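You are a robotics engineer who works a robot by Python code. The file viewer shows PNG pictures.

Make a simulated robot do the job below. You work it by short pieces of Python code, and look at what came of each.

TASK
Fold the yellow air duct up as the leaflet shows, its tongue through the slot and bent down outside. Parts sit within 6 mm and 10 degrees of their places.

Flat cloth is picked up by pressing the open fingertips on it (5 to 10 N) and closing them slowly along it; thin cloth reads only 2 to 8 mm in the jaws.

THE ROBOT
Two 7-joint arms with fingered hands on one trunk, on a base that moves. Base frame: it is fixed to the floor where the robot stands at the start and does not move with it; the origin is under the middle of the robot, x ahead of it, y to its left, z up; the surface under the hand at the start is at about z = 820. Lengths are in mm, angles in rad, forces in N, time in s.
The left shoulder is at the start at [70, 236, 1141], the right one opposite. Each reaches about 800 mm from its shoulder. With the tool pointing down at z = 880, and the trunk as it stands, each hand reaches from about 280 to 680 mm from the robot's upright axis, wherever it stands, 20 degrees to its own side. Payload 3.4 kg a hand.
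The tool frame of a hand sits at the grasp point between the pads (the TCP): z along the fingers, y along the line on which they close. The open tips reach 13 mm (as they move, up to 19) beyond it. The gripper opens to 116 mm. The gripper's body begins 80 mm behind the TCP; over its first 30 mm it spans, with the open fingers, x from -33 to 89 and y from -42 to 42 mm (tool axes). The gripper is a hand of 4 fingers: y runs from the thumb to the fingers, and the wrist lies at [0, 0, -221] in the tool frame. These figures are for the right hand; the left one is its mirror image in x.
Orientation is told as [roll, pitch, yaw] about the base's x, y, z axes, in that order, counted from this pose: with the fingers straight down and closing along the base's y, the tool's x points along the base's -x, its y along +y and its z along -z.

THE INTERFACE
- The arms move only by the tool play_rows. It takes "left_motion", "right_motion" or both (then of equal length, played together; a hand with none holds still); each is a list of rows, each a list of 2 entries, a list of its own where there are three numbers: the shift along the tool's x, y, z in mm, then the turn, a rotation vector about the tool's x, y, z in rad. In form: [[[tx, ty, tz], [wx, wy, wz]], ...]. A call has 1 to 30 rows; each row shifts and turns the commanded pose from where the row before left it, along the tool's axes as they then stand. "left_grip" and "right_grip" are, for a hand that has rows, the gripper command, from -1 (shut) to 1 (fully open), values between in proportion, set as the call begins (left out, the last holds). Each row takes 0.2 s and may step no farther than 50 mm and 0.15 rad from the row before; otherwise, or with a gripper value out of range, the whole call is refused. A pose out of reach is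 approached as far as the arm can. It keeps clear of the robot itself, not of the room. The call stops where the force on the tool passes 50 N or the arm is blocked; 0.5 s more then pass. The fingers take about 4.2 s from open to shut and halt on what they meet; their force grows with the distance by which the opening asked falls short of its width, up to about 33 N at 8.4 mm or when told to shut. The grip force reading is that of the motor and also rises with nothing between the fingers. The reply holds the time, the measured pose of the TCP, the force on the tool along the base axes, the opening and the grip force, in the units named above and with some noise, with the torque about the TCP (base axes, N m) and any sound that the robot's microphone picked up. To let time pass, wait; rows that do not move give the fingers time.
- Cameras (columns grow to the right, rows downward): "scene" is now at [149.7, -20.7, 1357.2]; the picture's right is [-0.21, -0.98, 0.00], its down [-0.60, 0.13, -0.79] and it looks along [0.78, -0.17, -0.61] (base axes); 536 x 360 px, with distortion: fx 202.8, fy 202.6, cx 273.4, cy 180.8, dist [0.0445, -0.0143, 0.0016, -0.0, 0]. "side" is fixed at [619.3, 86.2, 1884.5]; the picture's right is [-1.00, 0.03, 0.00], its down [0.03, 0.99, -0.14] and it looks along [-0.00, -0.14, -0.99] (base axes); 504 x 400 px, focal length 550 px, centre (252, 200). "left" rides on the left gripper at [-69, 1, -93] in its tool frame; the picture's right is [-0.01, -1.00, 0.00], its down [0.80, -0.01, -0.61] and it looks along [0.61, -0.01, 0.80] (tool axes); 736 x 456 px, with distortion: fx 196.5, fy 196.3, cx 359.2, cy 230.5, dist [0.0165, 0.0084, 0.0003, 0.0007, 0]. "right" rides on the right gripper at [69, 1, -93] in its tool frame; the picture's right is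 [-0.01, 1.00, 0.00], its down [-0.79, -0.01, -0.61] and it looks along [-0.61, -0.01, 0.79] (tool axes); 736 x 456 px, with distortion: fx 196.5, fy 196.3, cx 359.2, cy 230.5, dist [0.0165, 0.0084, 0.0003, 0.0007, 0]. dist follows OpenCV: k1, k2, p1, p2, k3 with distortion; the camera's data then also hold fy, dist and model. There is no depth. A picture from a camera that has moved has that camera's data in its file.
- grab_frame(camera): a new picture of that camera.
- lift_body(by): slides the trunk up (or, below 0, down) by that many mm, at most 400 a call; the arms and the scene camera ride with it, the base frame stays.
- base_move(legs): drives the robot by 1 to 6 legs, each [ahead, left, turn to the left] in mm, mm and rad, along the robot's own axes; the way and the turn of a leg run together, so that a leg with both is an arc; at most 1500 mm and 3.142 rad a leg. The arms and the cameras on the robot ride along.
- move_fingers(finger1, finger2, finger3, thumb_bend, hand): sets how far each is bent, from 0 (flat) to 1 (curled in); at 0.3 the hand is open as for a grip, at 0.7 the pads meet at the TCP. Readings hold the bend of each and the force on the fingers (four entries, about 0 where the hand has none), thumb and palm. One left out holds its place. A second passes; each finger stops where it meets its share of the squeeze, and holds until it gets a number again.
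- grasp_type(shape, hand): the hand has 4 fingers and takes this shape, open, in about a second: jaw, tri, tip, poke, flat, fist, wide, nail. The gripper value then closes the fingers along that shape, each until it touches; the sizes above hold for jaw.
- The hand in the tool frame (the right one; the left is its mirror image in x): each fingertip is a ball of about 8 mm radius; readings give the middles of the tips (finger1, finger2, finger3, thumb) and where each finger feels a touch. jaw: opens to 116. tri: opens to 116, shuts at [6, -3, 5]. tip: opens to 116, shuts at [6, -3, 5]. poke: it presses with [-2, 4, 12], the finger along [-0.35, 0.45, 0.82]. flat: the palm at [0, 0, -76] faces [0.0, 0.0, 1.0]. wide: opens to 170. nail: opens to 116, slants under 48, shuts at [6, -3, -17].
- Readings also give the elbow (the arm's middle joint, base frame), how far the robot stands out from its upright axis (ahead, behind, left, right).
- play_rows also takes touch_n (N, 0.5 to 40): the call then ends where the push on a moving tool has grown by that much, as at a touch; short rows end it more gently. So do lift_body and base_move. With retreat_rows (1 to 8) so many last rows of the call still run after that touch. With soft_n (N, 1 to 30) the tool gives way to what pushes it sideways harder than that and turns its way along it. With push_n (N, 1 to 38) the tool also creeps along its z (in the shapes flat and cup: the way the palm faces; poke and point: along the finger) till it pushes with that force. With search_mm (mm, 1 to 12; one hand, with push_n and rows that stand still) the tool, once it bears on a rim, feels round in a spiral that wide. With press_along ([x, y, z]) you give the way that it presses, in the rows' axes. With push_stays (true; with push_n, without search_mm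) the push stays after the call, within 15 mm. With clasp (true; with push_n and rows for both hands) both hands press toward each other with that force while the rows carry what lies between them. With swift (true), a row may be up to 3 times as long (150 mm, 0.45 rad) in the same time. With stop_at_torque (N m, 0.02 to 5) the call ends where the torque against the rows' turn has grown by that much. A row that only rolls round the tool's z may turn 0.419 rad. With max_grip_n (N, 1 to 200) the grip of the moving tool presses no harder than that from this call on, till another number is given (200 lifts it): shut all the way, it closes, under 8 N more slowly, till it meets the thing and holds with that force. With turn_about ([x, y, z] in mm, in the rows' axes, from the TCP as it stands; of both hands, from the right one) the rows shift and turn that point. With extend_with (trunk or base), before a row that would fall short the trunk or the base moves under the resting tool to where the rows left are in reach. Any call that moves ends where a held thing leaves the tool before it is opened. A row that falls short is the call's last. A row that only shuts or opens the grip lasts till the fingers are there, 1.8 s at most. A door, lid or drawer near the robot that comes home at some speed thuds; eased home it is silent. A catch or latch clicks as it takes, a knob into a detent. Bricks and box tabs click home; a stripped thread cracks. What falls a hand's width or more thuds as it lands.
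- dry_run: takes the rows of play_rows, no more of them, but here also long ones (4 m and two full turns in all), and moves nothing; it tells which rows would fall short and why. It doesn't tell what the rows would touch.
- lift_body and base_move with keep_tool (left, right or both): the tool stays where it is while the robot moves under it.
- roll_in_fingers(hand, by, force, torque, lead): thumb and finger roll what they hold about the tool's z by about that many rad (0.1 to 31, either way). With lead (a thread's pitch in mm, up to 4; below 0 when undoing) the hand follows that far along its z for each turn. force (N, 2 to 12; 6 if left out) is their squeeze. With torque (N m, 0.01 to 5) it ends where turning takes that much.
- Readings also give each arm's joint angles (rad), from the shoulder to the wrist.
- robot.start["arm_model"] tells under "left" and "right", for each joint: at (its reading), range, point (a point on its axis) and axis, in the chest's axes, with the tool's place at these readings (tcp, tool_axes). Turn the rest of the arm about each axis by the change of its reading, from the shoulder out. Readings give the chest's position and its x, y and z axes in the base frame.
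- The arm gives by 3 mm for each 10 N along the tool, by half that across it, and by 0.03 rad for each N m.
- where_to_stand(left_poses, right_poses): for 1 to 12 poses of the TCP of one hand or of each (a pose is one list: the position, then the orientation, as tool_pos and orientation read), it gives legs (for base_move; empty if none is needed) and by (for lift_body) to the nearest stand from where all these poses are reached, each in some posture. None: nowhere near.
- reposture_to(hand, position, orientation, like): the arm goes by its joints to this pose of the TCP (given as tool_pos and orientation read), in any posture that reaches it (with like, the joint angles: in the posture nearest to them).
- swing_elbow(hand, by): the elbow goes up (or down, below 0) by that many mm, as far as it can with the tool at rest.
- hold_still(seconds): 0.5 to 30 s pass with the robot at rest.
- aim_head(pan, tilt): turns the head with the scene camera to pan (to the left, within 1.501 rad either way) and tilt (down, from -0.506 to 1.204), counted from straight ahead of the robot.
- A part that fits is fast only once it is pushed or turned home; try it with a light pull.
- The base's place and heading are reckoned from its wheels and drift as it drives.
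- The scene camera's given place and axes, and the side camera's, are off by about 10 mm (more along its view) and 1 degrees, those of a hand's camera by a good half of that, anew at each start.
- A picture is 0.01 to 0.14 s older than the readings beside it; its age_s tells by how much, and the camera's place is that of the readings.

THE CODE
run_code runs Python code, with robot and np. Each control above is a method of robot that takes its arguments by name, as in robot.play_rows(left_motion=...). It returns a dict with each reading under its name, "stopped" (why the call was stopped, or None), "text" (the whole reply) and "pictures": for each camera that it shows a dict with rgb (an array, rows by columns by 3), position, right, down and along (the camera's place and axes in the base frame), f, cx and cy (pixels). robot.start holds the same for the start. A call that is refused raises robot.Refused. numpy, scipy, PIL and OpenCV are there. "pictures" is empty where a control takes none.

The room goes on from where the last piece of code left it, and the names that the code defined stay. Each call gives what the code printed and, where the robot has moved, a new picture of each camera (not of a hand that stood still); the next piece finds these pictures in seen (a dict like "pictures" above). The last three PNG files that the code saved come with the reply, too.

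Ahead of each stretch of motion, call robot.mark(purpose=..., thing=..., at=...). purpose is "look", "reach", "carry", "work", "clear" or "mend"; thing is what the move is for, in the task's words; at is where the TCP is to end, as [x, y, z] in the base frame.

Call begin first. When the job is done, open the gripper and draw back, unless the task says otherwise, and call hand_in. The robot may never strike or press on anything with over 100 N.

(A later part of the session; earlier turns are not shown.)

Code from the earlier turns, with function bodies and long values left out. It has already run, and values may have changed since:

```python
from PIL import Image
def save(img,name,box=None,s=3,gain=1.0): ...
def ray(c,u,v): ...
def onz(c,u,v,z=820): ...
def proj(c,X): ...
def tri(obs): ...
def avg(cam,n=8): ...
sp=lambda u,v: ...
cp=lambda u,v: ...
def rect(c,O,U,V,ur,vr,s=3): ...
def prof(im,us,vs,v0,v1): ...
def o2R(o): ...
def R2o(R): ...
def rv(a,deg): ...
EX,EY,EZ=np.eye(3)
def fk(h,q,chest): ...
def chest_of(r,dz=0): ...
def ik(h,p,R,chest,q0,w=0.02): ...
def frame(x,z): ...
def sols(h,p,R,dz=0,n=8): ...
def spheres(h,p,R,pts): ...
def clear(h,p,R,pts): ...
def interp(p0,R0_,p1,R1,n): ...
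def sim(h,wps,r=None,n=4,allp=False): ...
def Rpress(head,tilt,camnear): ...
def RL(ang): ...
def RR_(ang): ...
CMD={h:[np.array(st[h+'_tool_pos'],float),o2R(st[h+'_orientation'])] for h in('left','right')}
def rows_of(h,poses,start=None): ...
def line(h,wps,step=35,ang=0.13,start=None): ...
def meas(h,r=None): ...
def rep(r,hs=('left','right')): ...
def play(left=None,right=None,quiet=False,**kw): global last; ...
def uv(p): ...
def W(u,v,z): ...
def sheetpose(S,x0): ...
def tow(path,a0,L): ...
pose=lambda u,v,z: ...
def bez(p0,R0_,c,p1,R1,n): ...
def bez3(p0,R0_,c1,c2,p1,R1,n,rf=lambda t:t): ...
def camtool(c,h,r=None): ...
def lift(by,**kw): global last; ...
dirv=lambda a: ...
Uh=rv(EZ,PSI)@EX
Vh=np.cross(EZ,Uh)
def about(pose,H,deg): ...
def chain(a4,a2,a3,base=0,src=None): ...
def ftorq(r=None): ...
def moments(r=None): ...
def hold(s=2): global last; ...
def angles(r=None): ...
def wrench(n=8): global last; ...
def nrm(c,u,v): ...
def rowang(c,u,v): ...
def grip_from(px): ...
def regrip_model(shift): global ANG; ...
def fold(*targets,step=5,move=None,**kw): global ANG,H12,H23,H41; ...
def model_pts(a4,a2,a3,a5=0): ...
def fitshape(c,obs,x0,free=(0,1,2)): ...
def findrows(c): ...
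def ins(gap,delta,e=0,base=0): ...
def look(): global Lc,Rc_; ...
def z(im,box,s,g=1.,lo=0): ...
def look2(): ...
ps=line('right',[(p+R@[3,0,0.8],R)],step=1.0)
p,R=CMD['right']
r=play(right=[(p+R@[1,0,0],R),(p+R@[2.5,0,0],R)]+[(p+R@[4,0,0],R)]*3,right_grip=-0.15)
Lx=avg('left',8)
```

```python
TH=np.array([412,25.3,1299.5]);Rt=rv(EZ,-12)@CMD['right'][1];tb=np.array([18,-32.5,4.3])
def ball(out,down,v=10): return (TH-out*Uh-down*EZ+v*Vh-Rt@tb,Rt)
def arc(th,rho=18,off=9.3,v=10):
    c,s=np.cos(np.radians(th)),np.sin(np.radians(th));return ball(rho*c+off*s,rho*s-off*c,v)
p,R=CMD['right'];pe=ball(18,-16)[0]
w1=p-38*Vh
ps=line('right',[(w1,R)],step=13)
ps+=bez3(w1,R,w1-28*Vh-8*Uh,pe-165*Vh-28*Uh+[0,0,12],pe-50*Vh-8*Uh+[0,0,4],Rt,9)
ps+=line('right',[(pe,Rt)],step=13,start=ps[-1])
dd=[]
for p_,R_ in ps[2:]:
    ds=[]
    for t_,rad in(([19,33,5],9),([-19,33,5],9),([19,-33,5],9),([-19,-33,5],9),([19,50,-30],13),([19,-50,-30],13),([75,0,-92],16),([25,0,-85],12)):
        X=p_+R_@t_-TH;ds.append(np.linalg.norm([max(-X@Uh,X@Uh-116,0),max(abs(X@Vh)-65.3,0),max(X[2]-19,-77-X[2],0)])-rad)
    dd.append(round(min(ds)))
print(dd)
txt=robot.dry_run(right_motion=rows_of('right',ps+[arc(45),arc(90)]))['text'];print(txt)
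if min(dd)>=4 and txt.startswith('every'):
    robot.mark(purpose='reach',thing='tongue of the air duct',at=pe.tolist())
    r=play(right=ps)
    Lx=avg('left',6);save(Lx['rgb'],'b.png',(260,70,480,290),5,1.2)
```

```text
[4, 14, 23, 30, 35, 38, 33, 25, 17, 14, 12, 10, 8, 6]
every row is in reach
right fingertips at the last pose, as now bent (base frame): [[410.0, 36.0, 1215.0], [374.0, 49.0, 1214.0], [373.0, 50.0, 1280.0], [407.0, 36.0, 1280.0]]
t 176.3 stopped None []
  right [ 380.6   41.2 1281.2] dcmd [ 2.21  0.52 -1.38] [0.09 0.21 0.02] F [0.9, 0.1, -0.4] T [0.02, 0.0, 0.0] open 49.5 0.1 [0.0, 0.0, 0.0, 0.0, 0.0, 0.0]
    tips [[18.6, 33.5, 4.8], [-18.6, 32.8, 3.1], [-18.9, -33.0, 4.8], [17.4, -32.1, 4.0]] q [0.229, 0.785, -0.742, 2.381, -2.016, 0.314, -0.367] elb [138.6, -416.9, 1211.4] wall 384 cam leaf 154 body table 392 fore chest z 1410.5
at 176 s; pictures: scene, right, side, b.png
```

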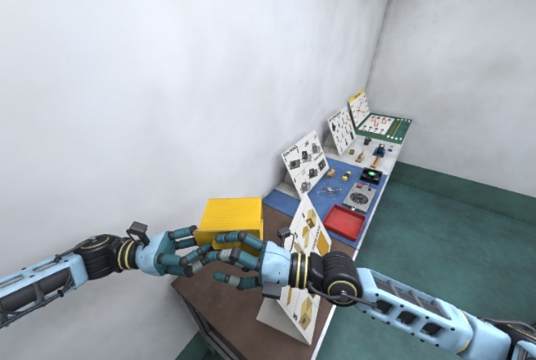

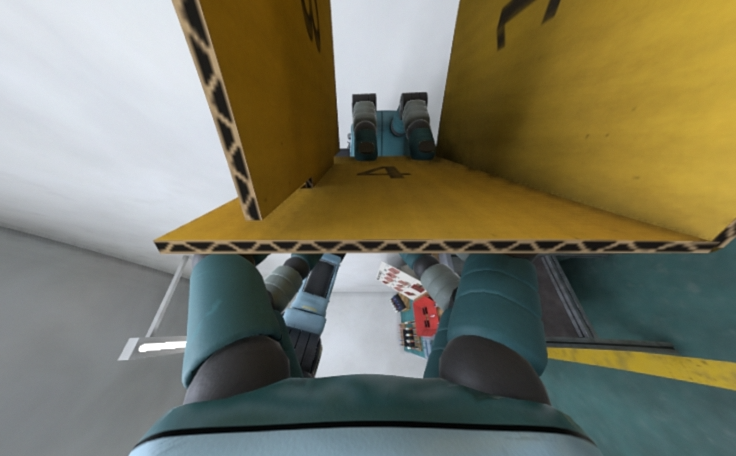

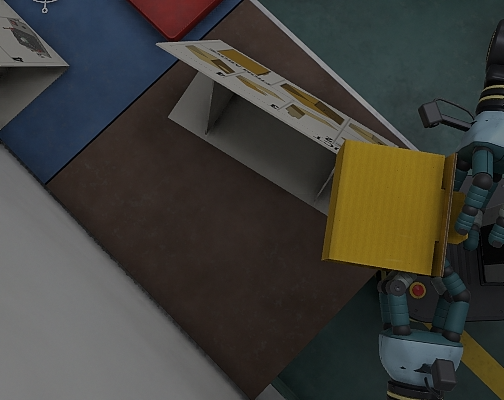

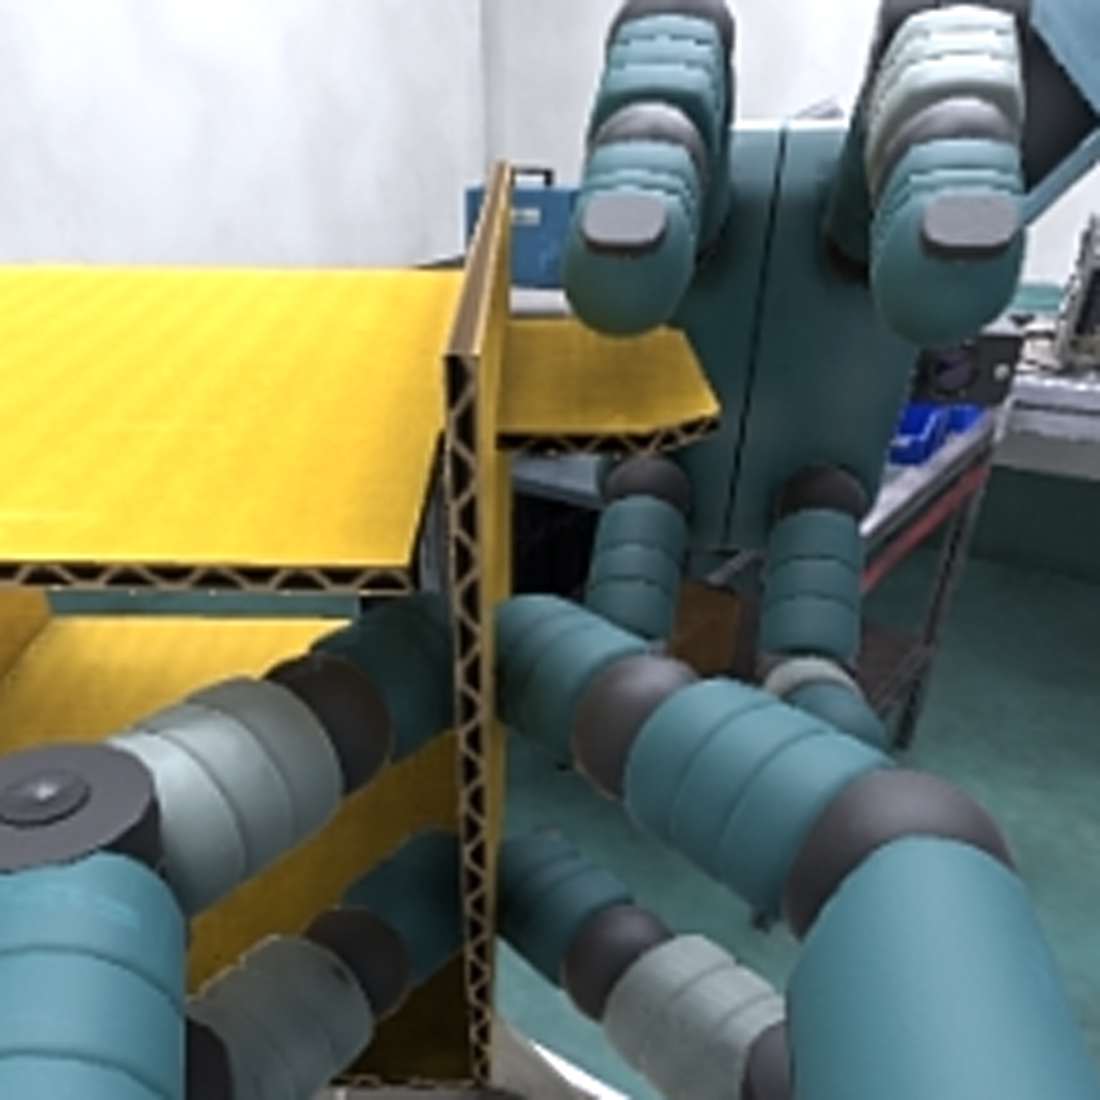

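```python
TH=TH-1.5*Uh+[0,0,0.5]
robot.mark(purpose='work',thing='tongue of the air duct, bend it down outside',at=arc(90)[0].tolist())
r=play(right=[arc(t) for t in(-8,3,14,25,36,47,58,68,76)]);rep(r,['left'])
Lx=avg('left',6);save(Lx['rgb'],'b.png',(260,70,480,290),5,1.2)
```

```text
t 178.6 stopped None []
  right [ 382.9   39.7 1250.8] dcmd [ 1.43 -0.45 -1.06] [-0.01 -0.49 -0.03] F [-2.5, 0.5, 2.1] T [0.0, -0.12, 0.04] open 47.2 0.0 [0.1, 0.1, 0.0, 0.1, 2.6, 0.0]
    tips [[18.6, 33.5, 4.8], [-18.6, 32.8, 3.1], [-18.9, -33.0, 4.8], [19.4, -31.0, 4.4]] q [0.3, 0.862, -0.899, 2.313, -1.871, 0.152, -0.536] elb [144.4, -429.8, 1228.0] wall 384 cam leaf 124 body table 371 wrist chest z 1411.5
t 178.6 stopped None []
  left [ 422.6   69.9 1258.6] dcmd [-0.46  0.76 -0.57] [-0.18  0.54  0.44] F [2.1, -1.0, -2.5] T [0.07, 0.04, 0.08] open 0.0 32.8 [36.7, 28.4, 27.5, 0.1, 35.8, 0.0]
    tips [[-19.3, 7.2, 4.3], [18.5, 6.6, 4.6], [19.2, -5.8, 3.9], [-17.2, -4.1, 3.6]] q [1.248, 1.042, -1.639, 1.731, -0.023, 1.038, 2.737] elb [223.5, 455.7, 1358.2] wall 67 wrist leaf 226 body table 386 body chest z 1411.5
at 179 s; pictures: scene, right, left, side, b.png
```

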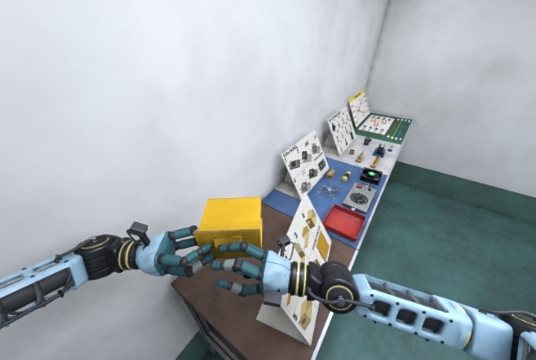

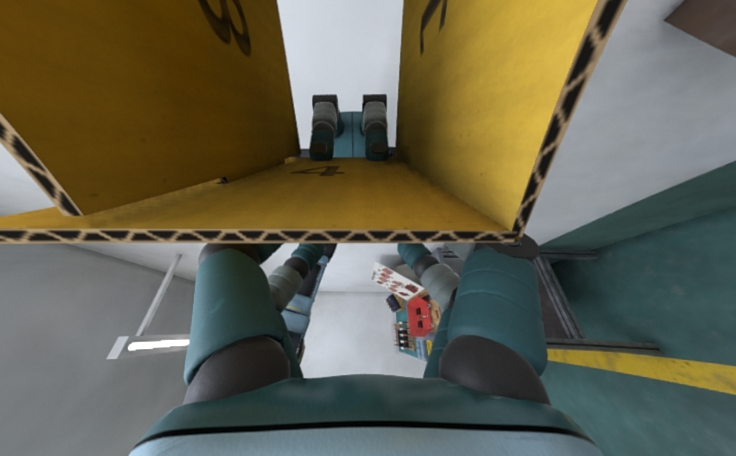

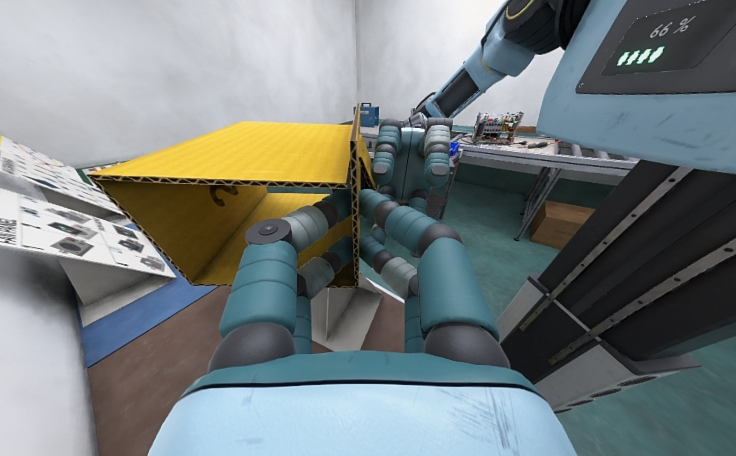

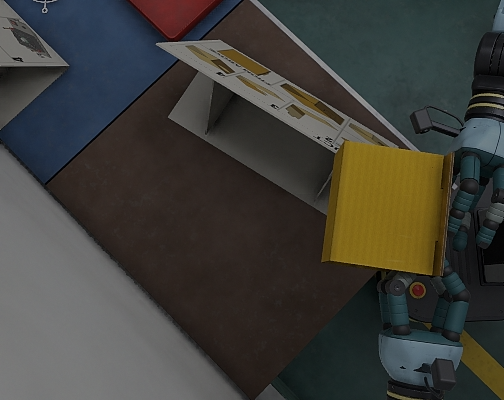

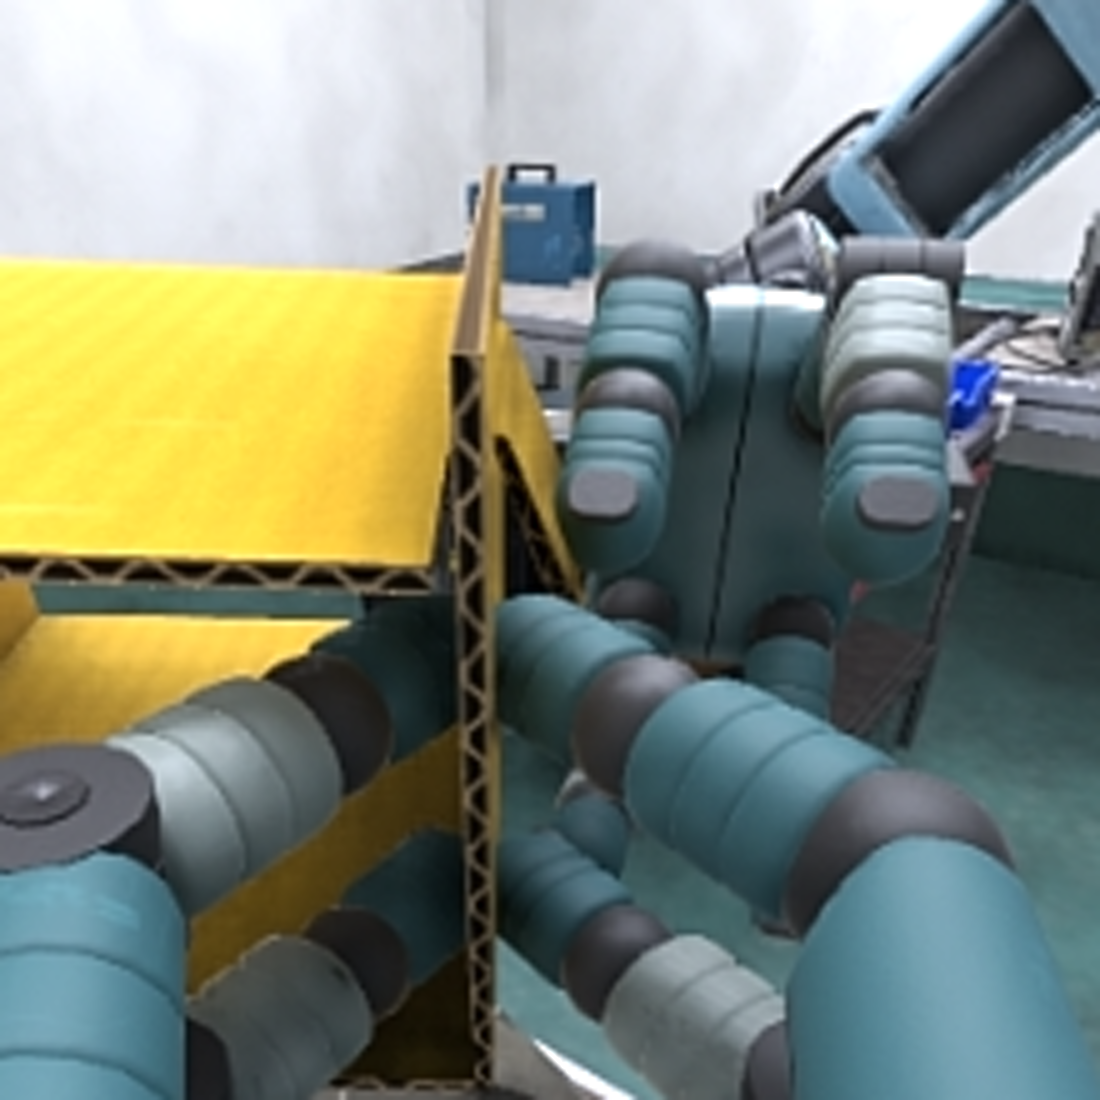

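```python
ps=line('right',[ball(9,19),ball(3.5,20)],step=1.5)
r=play(right=ps+[ps[-1]]*3);rep(r,['left']);print(r.get('right_mean force'))
Lx=avg('left',6);save(Lx['rgb'],'b.png',(300,90,420,210),9,1.3)
```

```text
t 181.1 stopped None []
  right [ 392.7   38.2 1246.1] dcmd [ 1.5  -0.27 -0.98] [-0.01 -0.49  0.03] F [-5.3, -0.1, 2.1] T [0.03, -0.22, 0.01] open 50.0 0.0 [0.0, 0.0, 0.0, 0.1, 5.0, 0.0]
    tips [[18.6, 33.5, 4.8], [-18.6, 32.8, 3.1], [-18.9, -33.0, 4.8], [18.1, -33.7, 5.3]] q [0.419, 0.899, -1.007, 2.269, -1.702, 0.08, -0.66] elb [159.8, -435.8, 1244.3] wall 378 cam leaf 116 body table 366 wrist chest z 1411.5
t 181.1 stopped None []
  left [ 422.6   69.2 1259.5] dcmd [-0.46  0.06  0.33] [-0.29  0.65  0.61] F [4.9, -0.6, -2.9] T [0.1, 0.12, 0.14] open 0.0 33.7 [39.2, 28.7, 28.4, 0.1, 34.4, 0.1]
    tips [[-19.0, 6.6, 2.4], [18.5, 6.6, 4.6], [19.2, -5.8, 3.9], [-17.2, -4.1, 3.6]] q [1.248, 1.044, -1.639, 1.731, -0.019, 1.037, 2.738] elb [220.4, 456.9, 1358.4] wall 67 wrist leaf 226 body table 387 body chest z 1411.5
[-5.37, 0.36, 1.74]
at 181 s; pictures: scene, right, left, side, b.png
```

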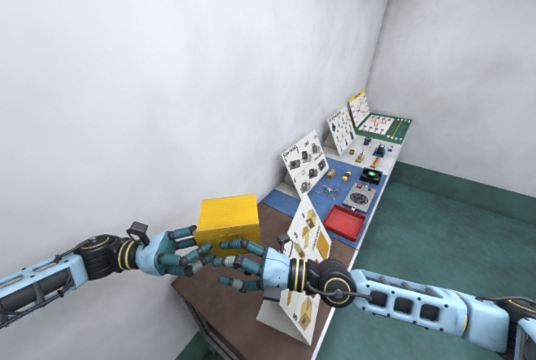

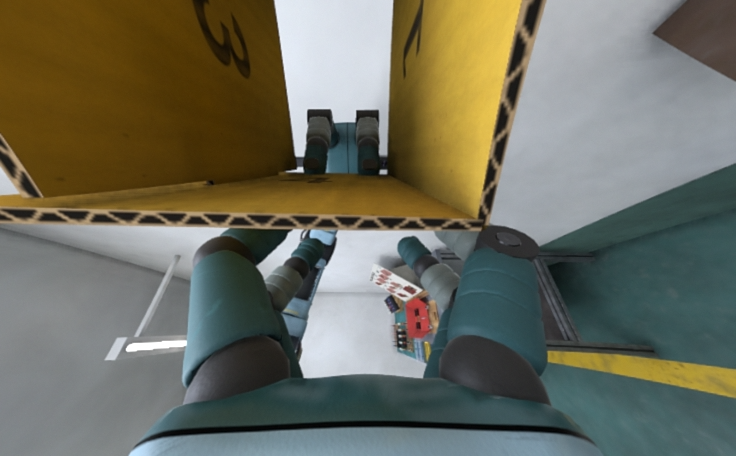

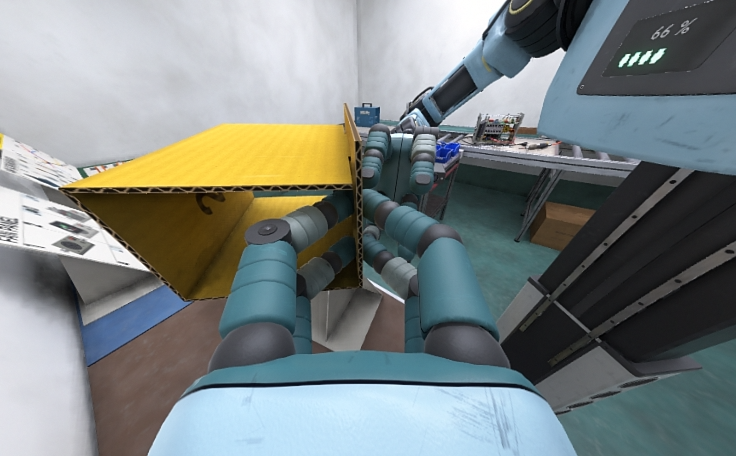

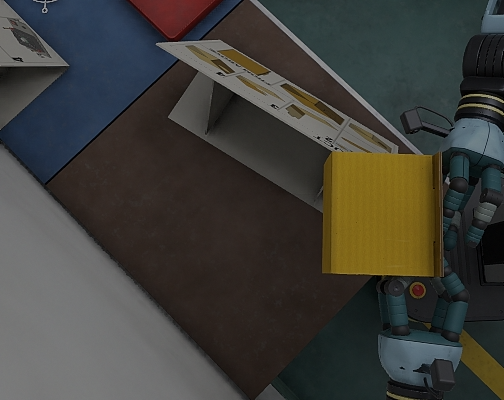

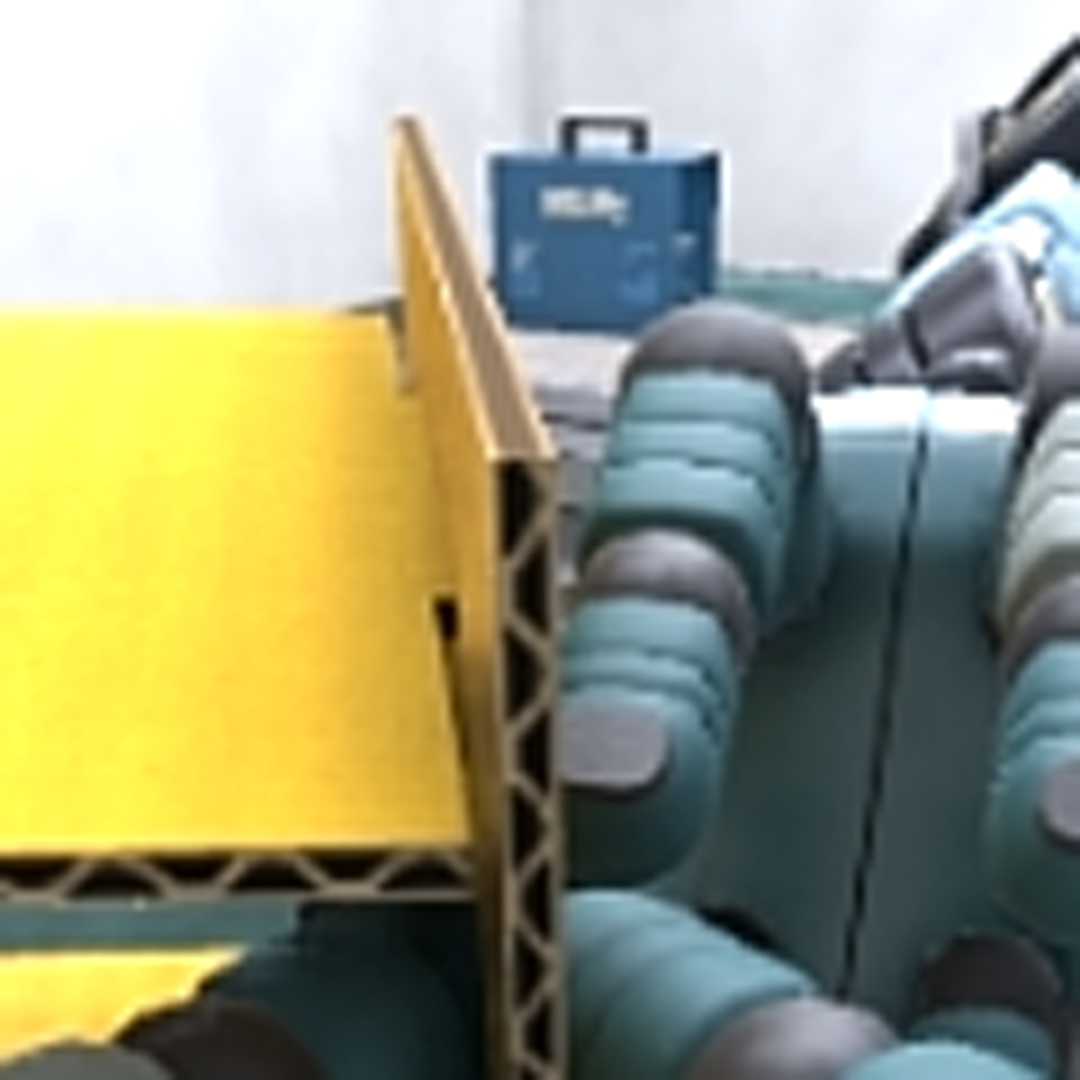

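```python
Sx=avg('side',8);Cx=avg('scene',8)
Image.fromarray(np.hstack([z(Sx['rgb'],(415,170,485,270),8,2.0),z(Cx['rgb'],(180,195,270,295),8,1.3)])).save('a.png')
robot.mark(purpose='clear',thing='tongue of the air duct',at=ball(34,14)[0].tolist())
r=play(right=line('right',[ball(14,19)],step=3)+line('right',[ball(34,14)],step=6,start=ball(14,19)));rep(r,['left'])
Lx=avg('left',8);save(Lx['rgb'],'b.png',(300,90,420,210),9,1.3)
```

```text
t 183.6 stopped None []
  right [ 362.8   43.2 1253.3] dcmd [ 1.65 -0.46  0.22] [-0.   -0.18 -0.09] F [0.2, 0.5, 0.5] T [-0.01, -0.01, 0.01] open 50.4 0.1 [0.1, 0.0, 0.1, 0.1, 0.1, 0.0]
    tips [[18.6, 33.5, 4.8], [-18.6, 32.8, 3.1], [-18.9, -33.0, 4.8], [18.1, -33.5, 3.7]] q [0.164, 0.826, -0.813, 2.374, -2.009, 0.213, -0.475] elb [123.1, -424.5, 1218.0] wall 396 cam leaf 134 body table 373 wrist chest z 1411.6
t 183.6 stopped None []
  left [ 420.7   69.2 1260.5] dcmd [-2.36  0.06  1.33] [-0.37  0.5   0.26] F [0.1, -0.7, 0.5] T [0.02, 0.03, -0.02] open 0.0 33.1 [36.6, 28.5, 28.7, 0.1, 36.6, 0.0]
    tips [[-19.0, 6.6, 2.4], [18.5, 6.6, 4.6], [19.2, -5.8, 3.9], [-17.2, -4.1, 3.6]] q [1.248, 1.042, -1.639, 1.73, -0.021, 1.042, 2.735] elb [223.4, 461.6, 1358.1] wall 67 wrist leaf 226 body table 388 body chest z 1411.6
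at 184 s; pictures: scene, right, side, a.png, b.png
```

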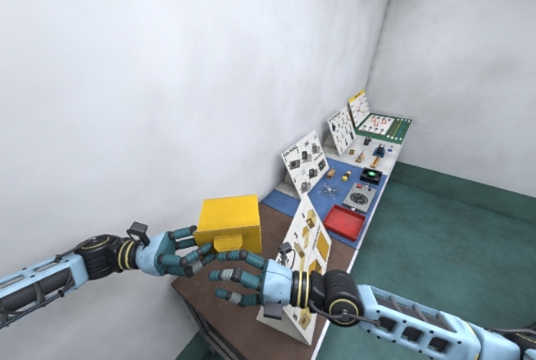

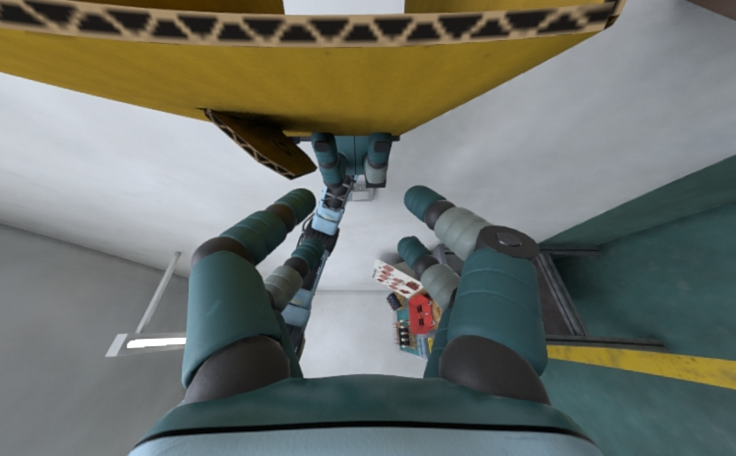

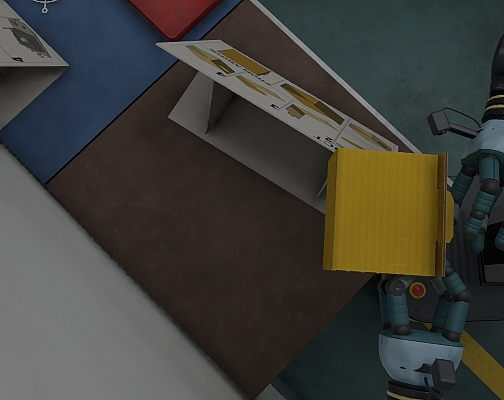

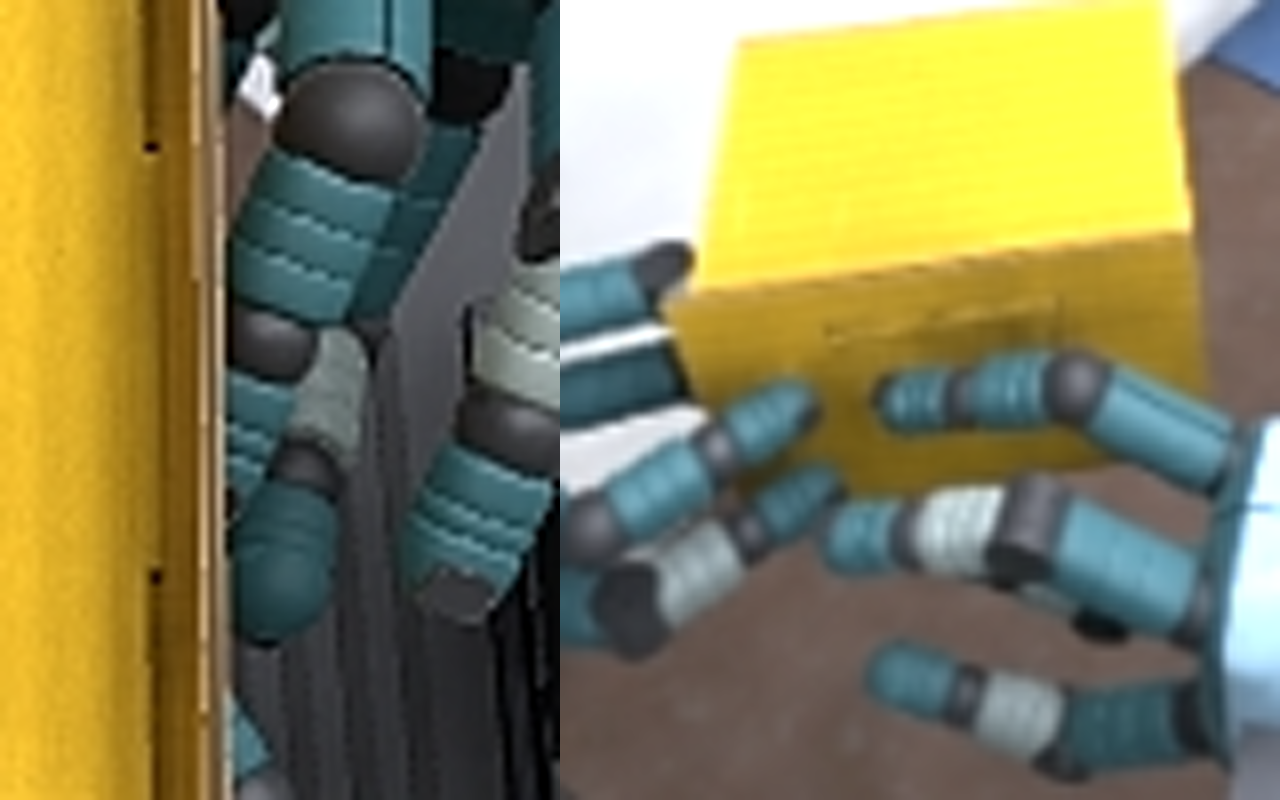

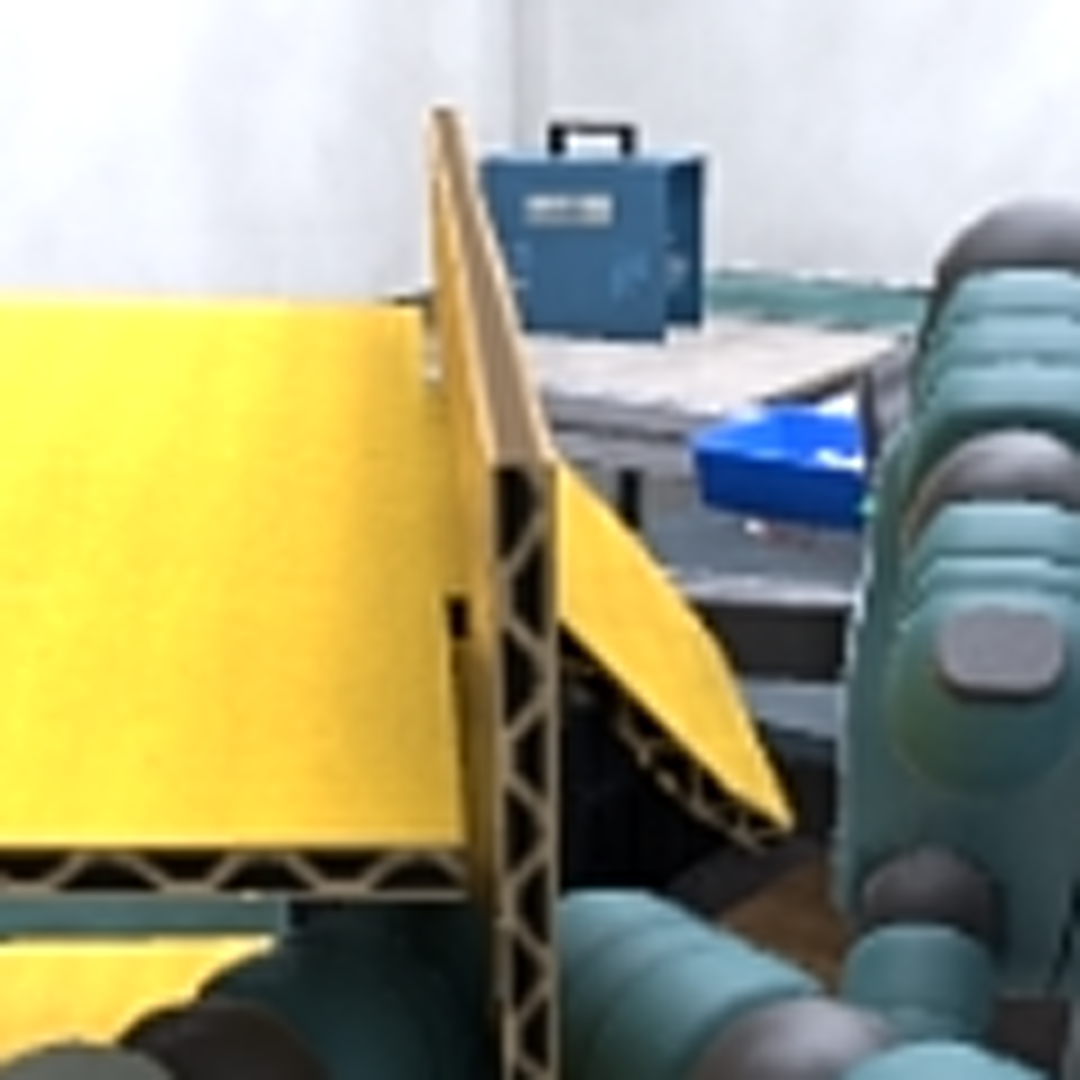

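```python
Sx=avg('side',8);Image.fromarray(z(Sx['rgb'],(420,140,470,290),7,2.0)).save('a.png')
a=onz(Sx,445.3,153,1317.5);b=onz(Sx,443,275,1317.5);d=b-a;print(a,b,np.degrees(np.arctan2(d[1],d[0]))-90-0.8)
hdg=np.degrees(np.arctan2(d[1],d[0]))-90-0.8;Ud=rv(EZ,hdg)@EX;Vd=np.cross(EZ,Ud)
pl,Rl=meas('left');pinL=pl+Rl@[0,1,3.8]      # s=58, v=41.5
def pinch(v,s=53): return pinL+(v-4-41.5)*Vd+(58-s+0.8)*EZ
Rq=frame(EZ,Vd)
p,R=CMD['right']
w1=p-62*Vh-4*Uh
ps=line('right',[(w1,R)],step=21)
ps+=bez3(w1,R,w1-45*Vh,pinch(-125)-15*Ud,pinch(-88),Rq,12)
ps+=line('right',[(pinch(-50),Rq)],step=14,start=ps[-1])
dd=[]
for p_,R_ in ps[:-3]:
    ds=[]
    for t_,rad in(([19,33,5],9),([-19,33,5],9),([19,-33,5],9),([-19,-33,5],9),([19,50,-30],13),([19,-50,-30],13),([-19,50,-30],13),([75,0,-92],16),([25,0,-85],12)):
        X=p_+R_@t_-(pinL-41.5*Vd+40*EZ);ds.append(np.linalg.norm([max(-X@Ud,X@Ud-116,0),max(abs(X@Vd)-65.3,0),max(X[2]-19,-77-X[2],0)])-rad)
    dd.append(round(min(ds)))
print(dd)
txt=robot.dry_run(right_motion=rows_of('right',ps+[(pinch(-10),Rq)]))['text'];print(txt)
if min(dd)>=6 and txt.startswith('every'):
    robot.mark(purpose='reach',thing='tongue and wall 4, to pinch them together',at=pinch(-12).tolist())
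    r=play(right=ps)
    Rx=avg('right',6);save(Rx['rgb'],'b.png',(250,70,500,310),4.5,1.3)
```

```text
[ 410.95  -39.15 1317.5 ] [ 423.97   88.1  1317.5 ] -6.643123319651198
[30, 33, 35, 31, 25, 21, 20, 23, 26, 29, 28, 28, 26, 21, 13]
every row is in reach
right fingertips at the last pose, as now bent (base frame): [[450.0, 10.0, 1284.0], [450.0, 9.0, 1246.0], [384.0, 17.0, 1246.0], [384.0, 17.0, 1283.0]]
t 187.8 stopped None []
  right [ 412.7  -28.2 1266.1] dcmd [ 2.69  1.37 -0.28] [ 0.05 -0.21 -0.01] F [0.2, 0.2, 0.2] T [0.01, -0.02, 0.0] open 50.4 0.0 [0.1, 0.1, 0.0, 0.0, 0.0, 0.0]
    tips [[18.6, 33.5, 4.8], [-18.6, 32.8, 3.1], [-18.9, -33.0, 4.8], [18.1, -33.5, 3.7]] q [1.566, 1.101, -2.053, 2.07, -2.662, -0.595, -0.829] elb [218.2, -470.0, 1398.2] wall 399 body leaf 141 body table 387 wrist chest z 1411.9
at 188 s; pictures: scene, right, side, a.png, b.png
```

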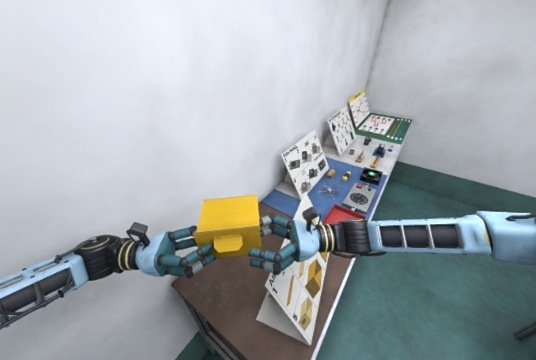

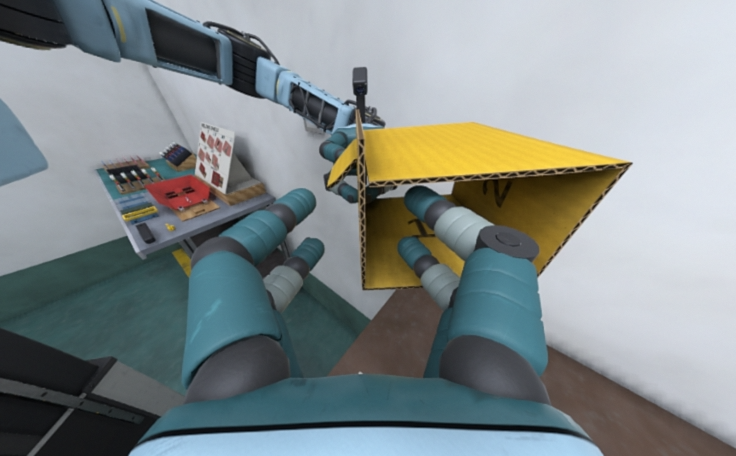

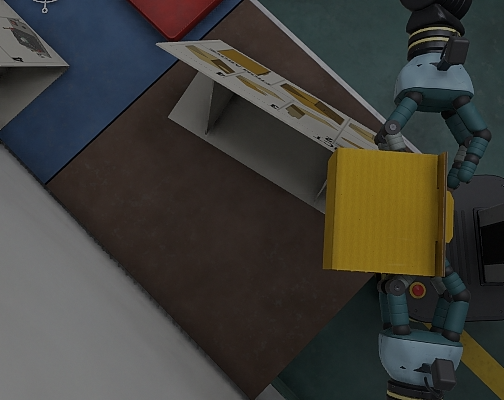

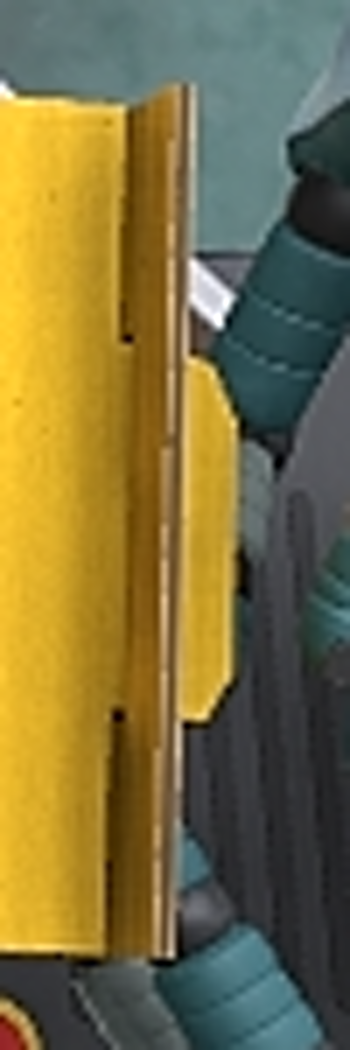

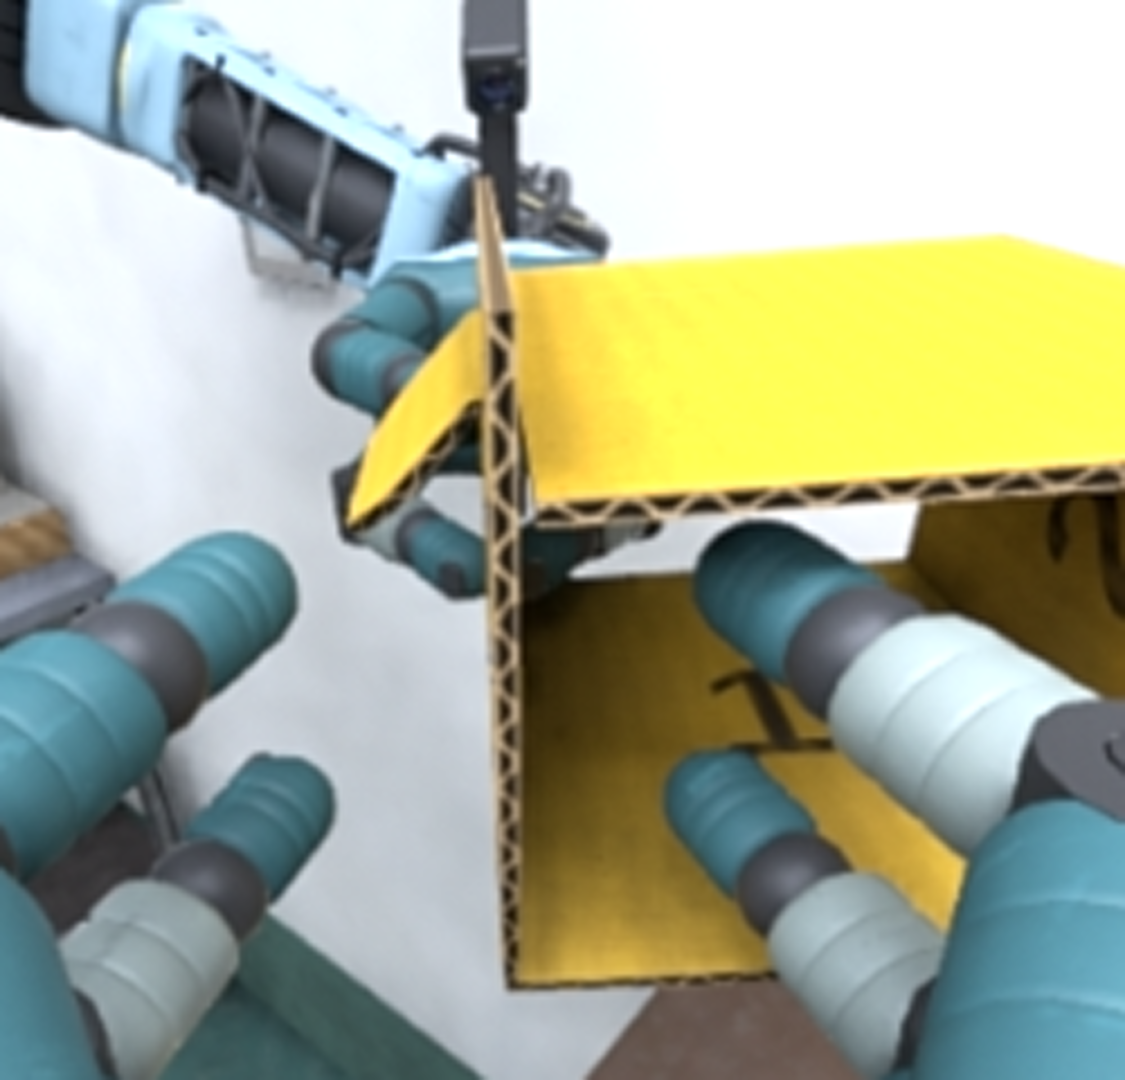

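```python
robot.mark(purpose='work',thing='tongue of the air duct, pinch it flat on wall 4',at=pinch(-10,51).tolist())
pq=pinch(-11,51)-0.3*Ud
r=play(right=line('right',[(pq,Rq)],step=10));rep(r,['left'])
Rx=avg('right',4);save(Rx['rgb'],'a.png',(250,70,500,310),4,1.3)
if not r['stopped'] and np.linalg.norm(r['right_contact_force'])<2.5:
    r=play(right=[(pq,Rq)]*12,right_grip=-1);rep(r,['left'])
    Rx=avg('right',6);save(Rx['rgb'],'b.png',(250,70,500,310),4,1.3)
    Lx=avg('left',8);save(Lx['rgb'],'c.png',(300,90,420,210),8,1.3)
```

```text
t 189.1 stopped None []
  right [ 413.5    9.2 1265.9] dcmd [-0.72 -0.   -2.48] [ 0.03 -0.16  0.04] F [-0.4, 0.6, -0.2] T [-0.02, 0.01, 0.0] open 50.4 0.1 [0.0, 0.0, 0.0, 0.0, 0.0, 0.0]
    tips [[18.6, 33.5, 4.8], [-18.6, 32.8, 3.1], [-18.9, -33.0, 4.8], [18.1, -33.5, 3.7]] q [1.494, 0.993, -1.967, 2.058, -2.576, -0.501, -0.901] elb [239.8, -449.9, 1388.9] wall 373 body leaf 132 body table 387 wrist chest z 1411.9
t 189.1 stopped None []
  left [ 421.    69.2 1260.4] dcmd [-2.06  0.06  1.23] [-0.32  0.6   0.32] F [1.1, 1.5, -0.6] T [-0.01, -0.03, 0.0] open 0.0 33.0 [36.3, 28.4, 28.5, 0.1, 36.1, 0.0]
    tips [[-19.0, 6.6, 2.4], [18.5, 6.6, 4.6], [19.2, -5.8, 3.9], [-17.2, -4.1, 3.6]] q [1.246, 1.044, -1.639, 1.733, -0.021, 1.04, 2.733] elb [224.3, 456.6, 1359.5] wall 66 wrist leaf 226 body table 388 body chest z 1411.9
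t 193.8 stopped None []
  right [ 413.9    9.3 1265.9] dcmd [-0.32  0.1  -2.48] [-0.04  0.27 -0.13] F [1.5, 2.7, -0.3] T [-0.01, 0.25, -0.04] open 11.9 32.6 [26.2, 27.9, 35.1, 0.0, 17.4, 0.1]
    tips [[19.2, 3.4, 2.8], [-18.1, 4.9, 3.3], [-19.0, -7.1, 4.4], [18.0, -12.7, 0.2]] q [1.496, 0.991, -1.969, 2.058, -2.573, -0.496, -0.897] elb [241.2, -453.1, 1387.9] wall 372 body leaf 132 body table 387 wrist chest z 1411.9
t 193.8 stopped None []
  left [ 420.6   68.  1258.8] dcmd [-2.46 -1.14 -0.37] [-0.29  0.08  0.15] F [-2.7, -1.2, 0.3] T [0.03, -0.18, -0.04] open 0.0 33.1 [30.9, 31.1, 26.2, 0.1, 37.5, 0.0]
    tips [[-19.0, 6.6, 2.4], [18.5, 6.6, 4.6], [19.5, -5.5, 2.8], [-18.0, -5.3, 3.9]] q [1.248, 1.042, -1.639, 1.733, -0.024, 1.04, 2.728] elb [223.7, 458.6, 1357.4] wall 67 wrist leaf 224 body table 386 body chest z 1411.9
at 194 s; pictures: scene, right, left, side, a.png, b.png, c.png
```

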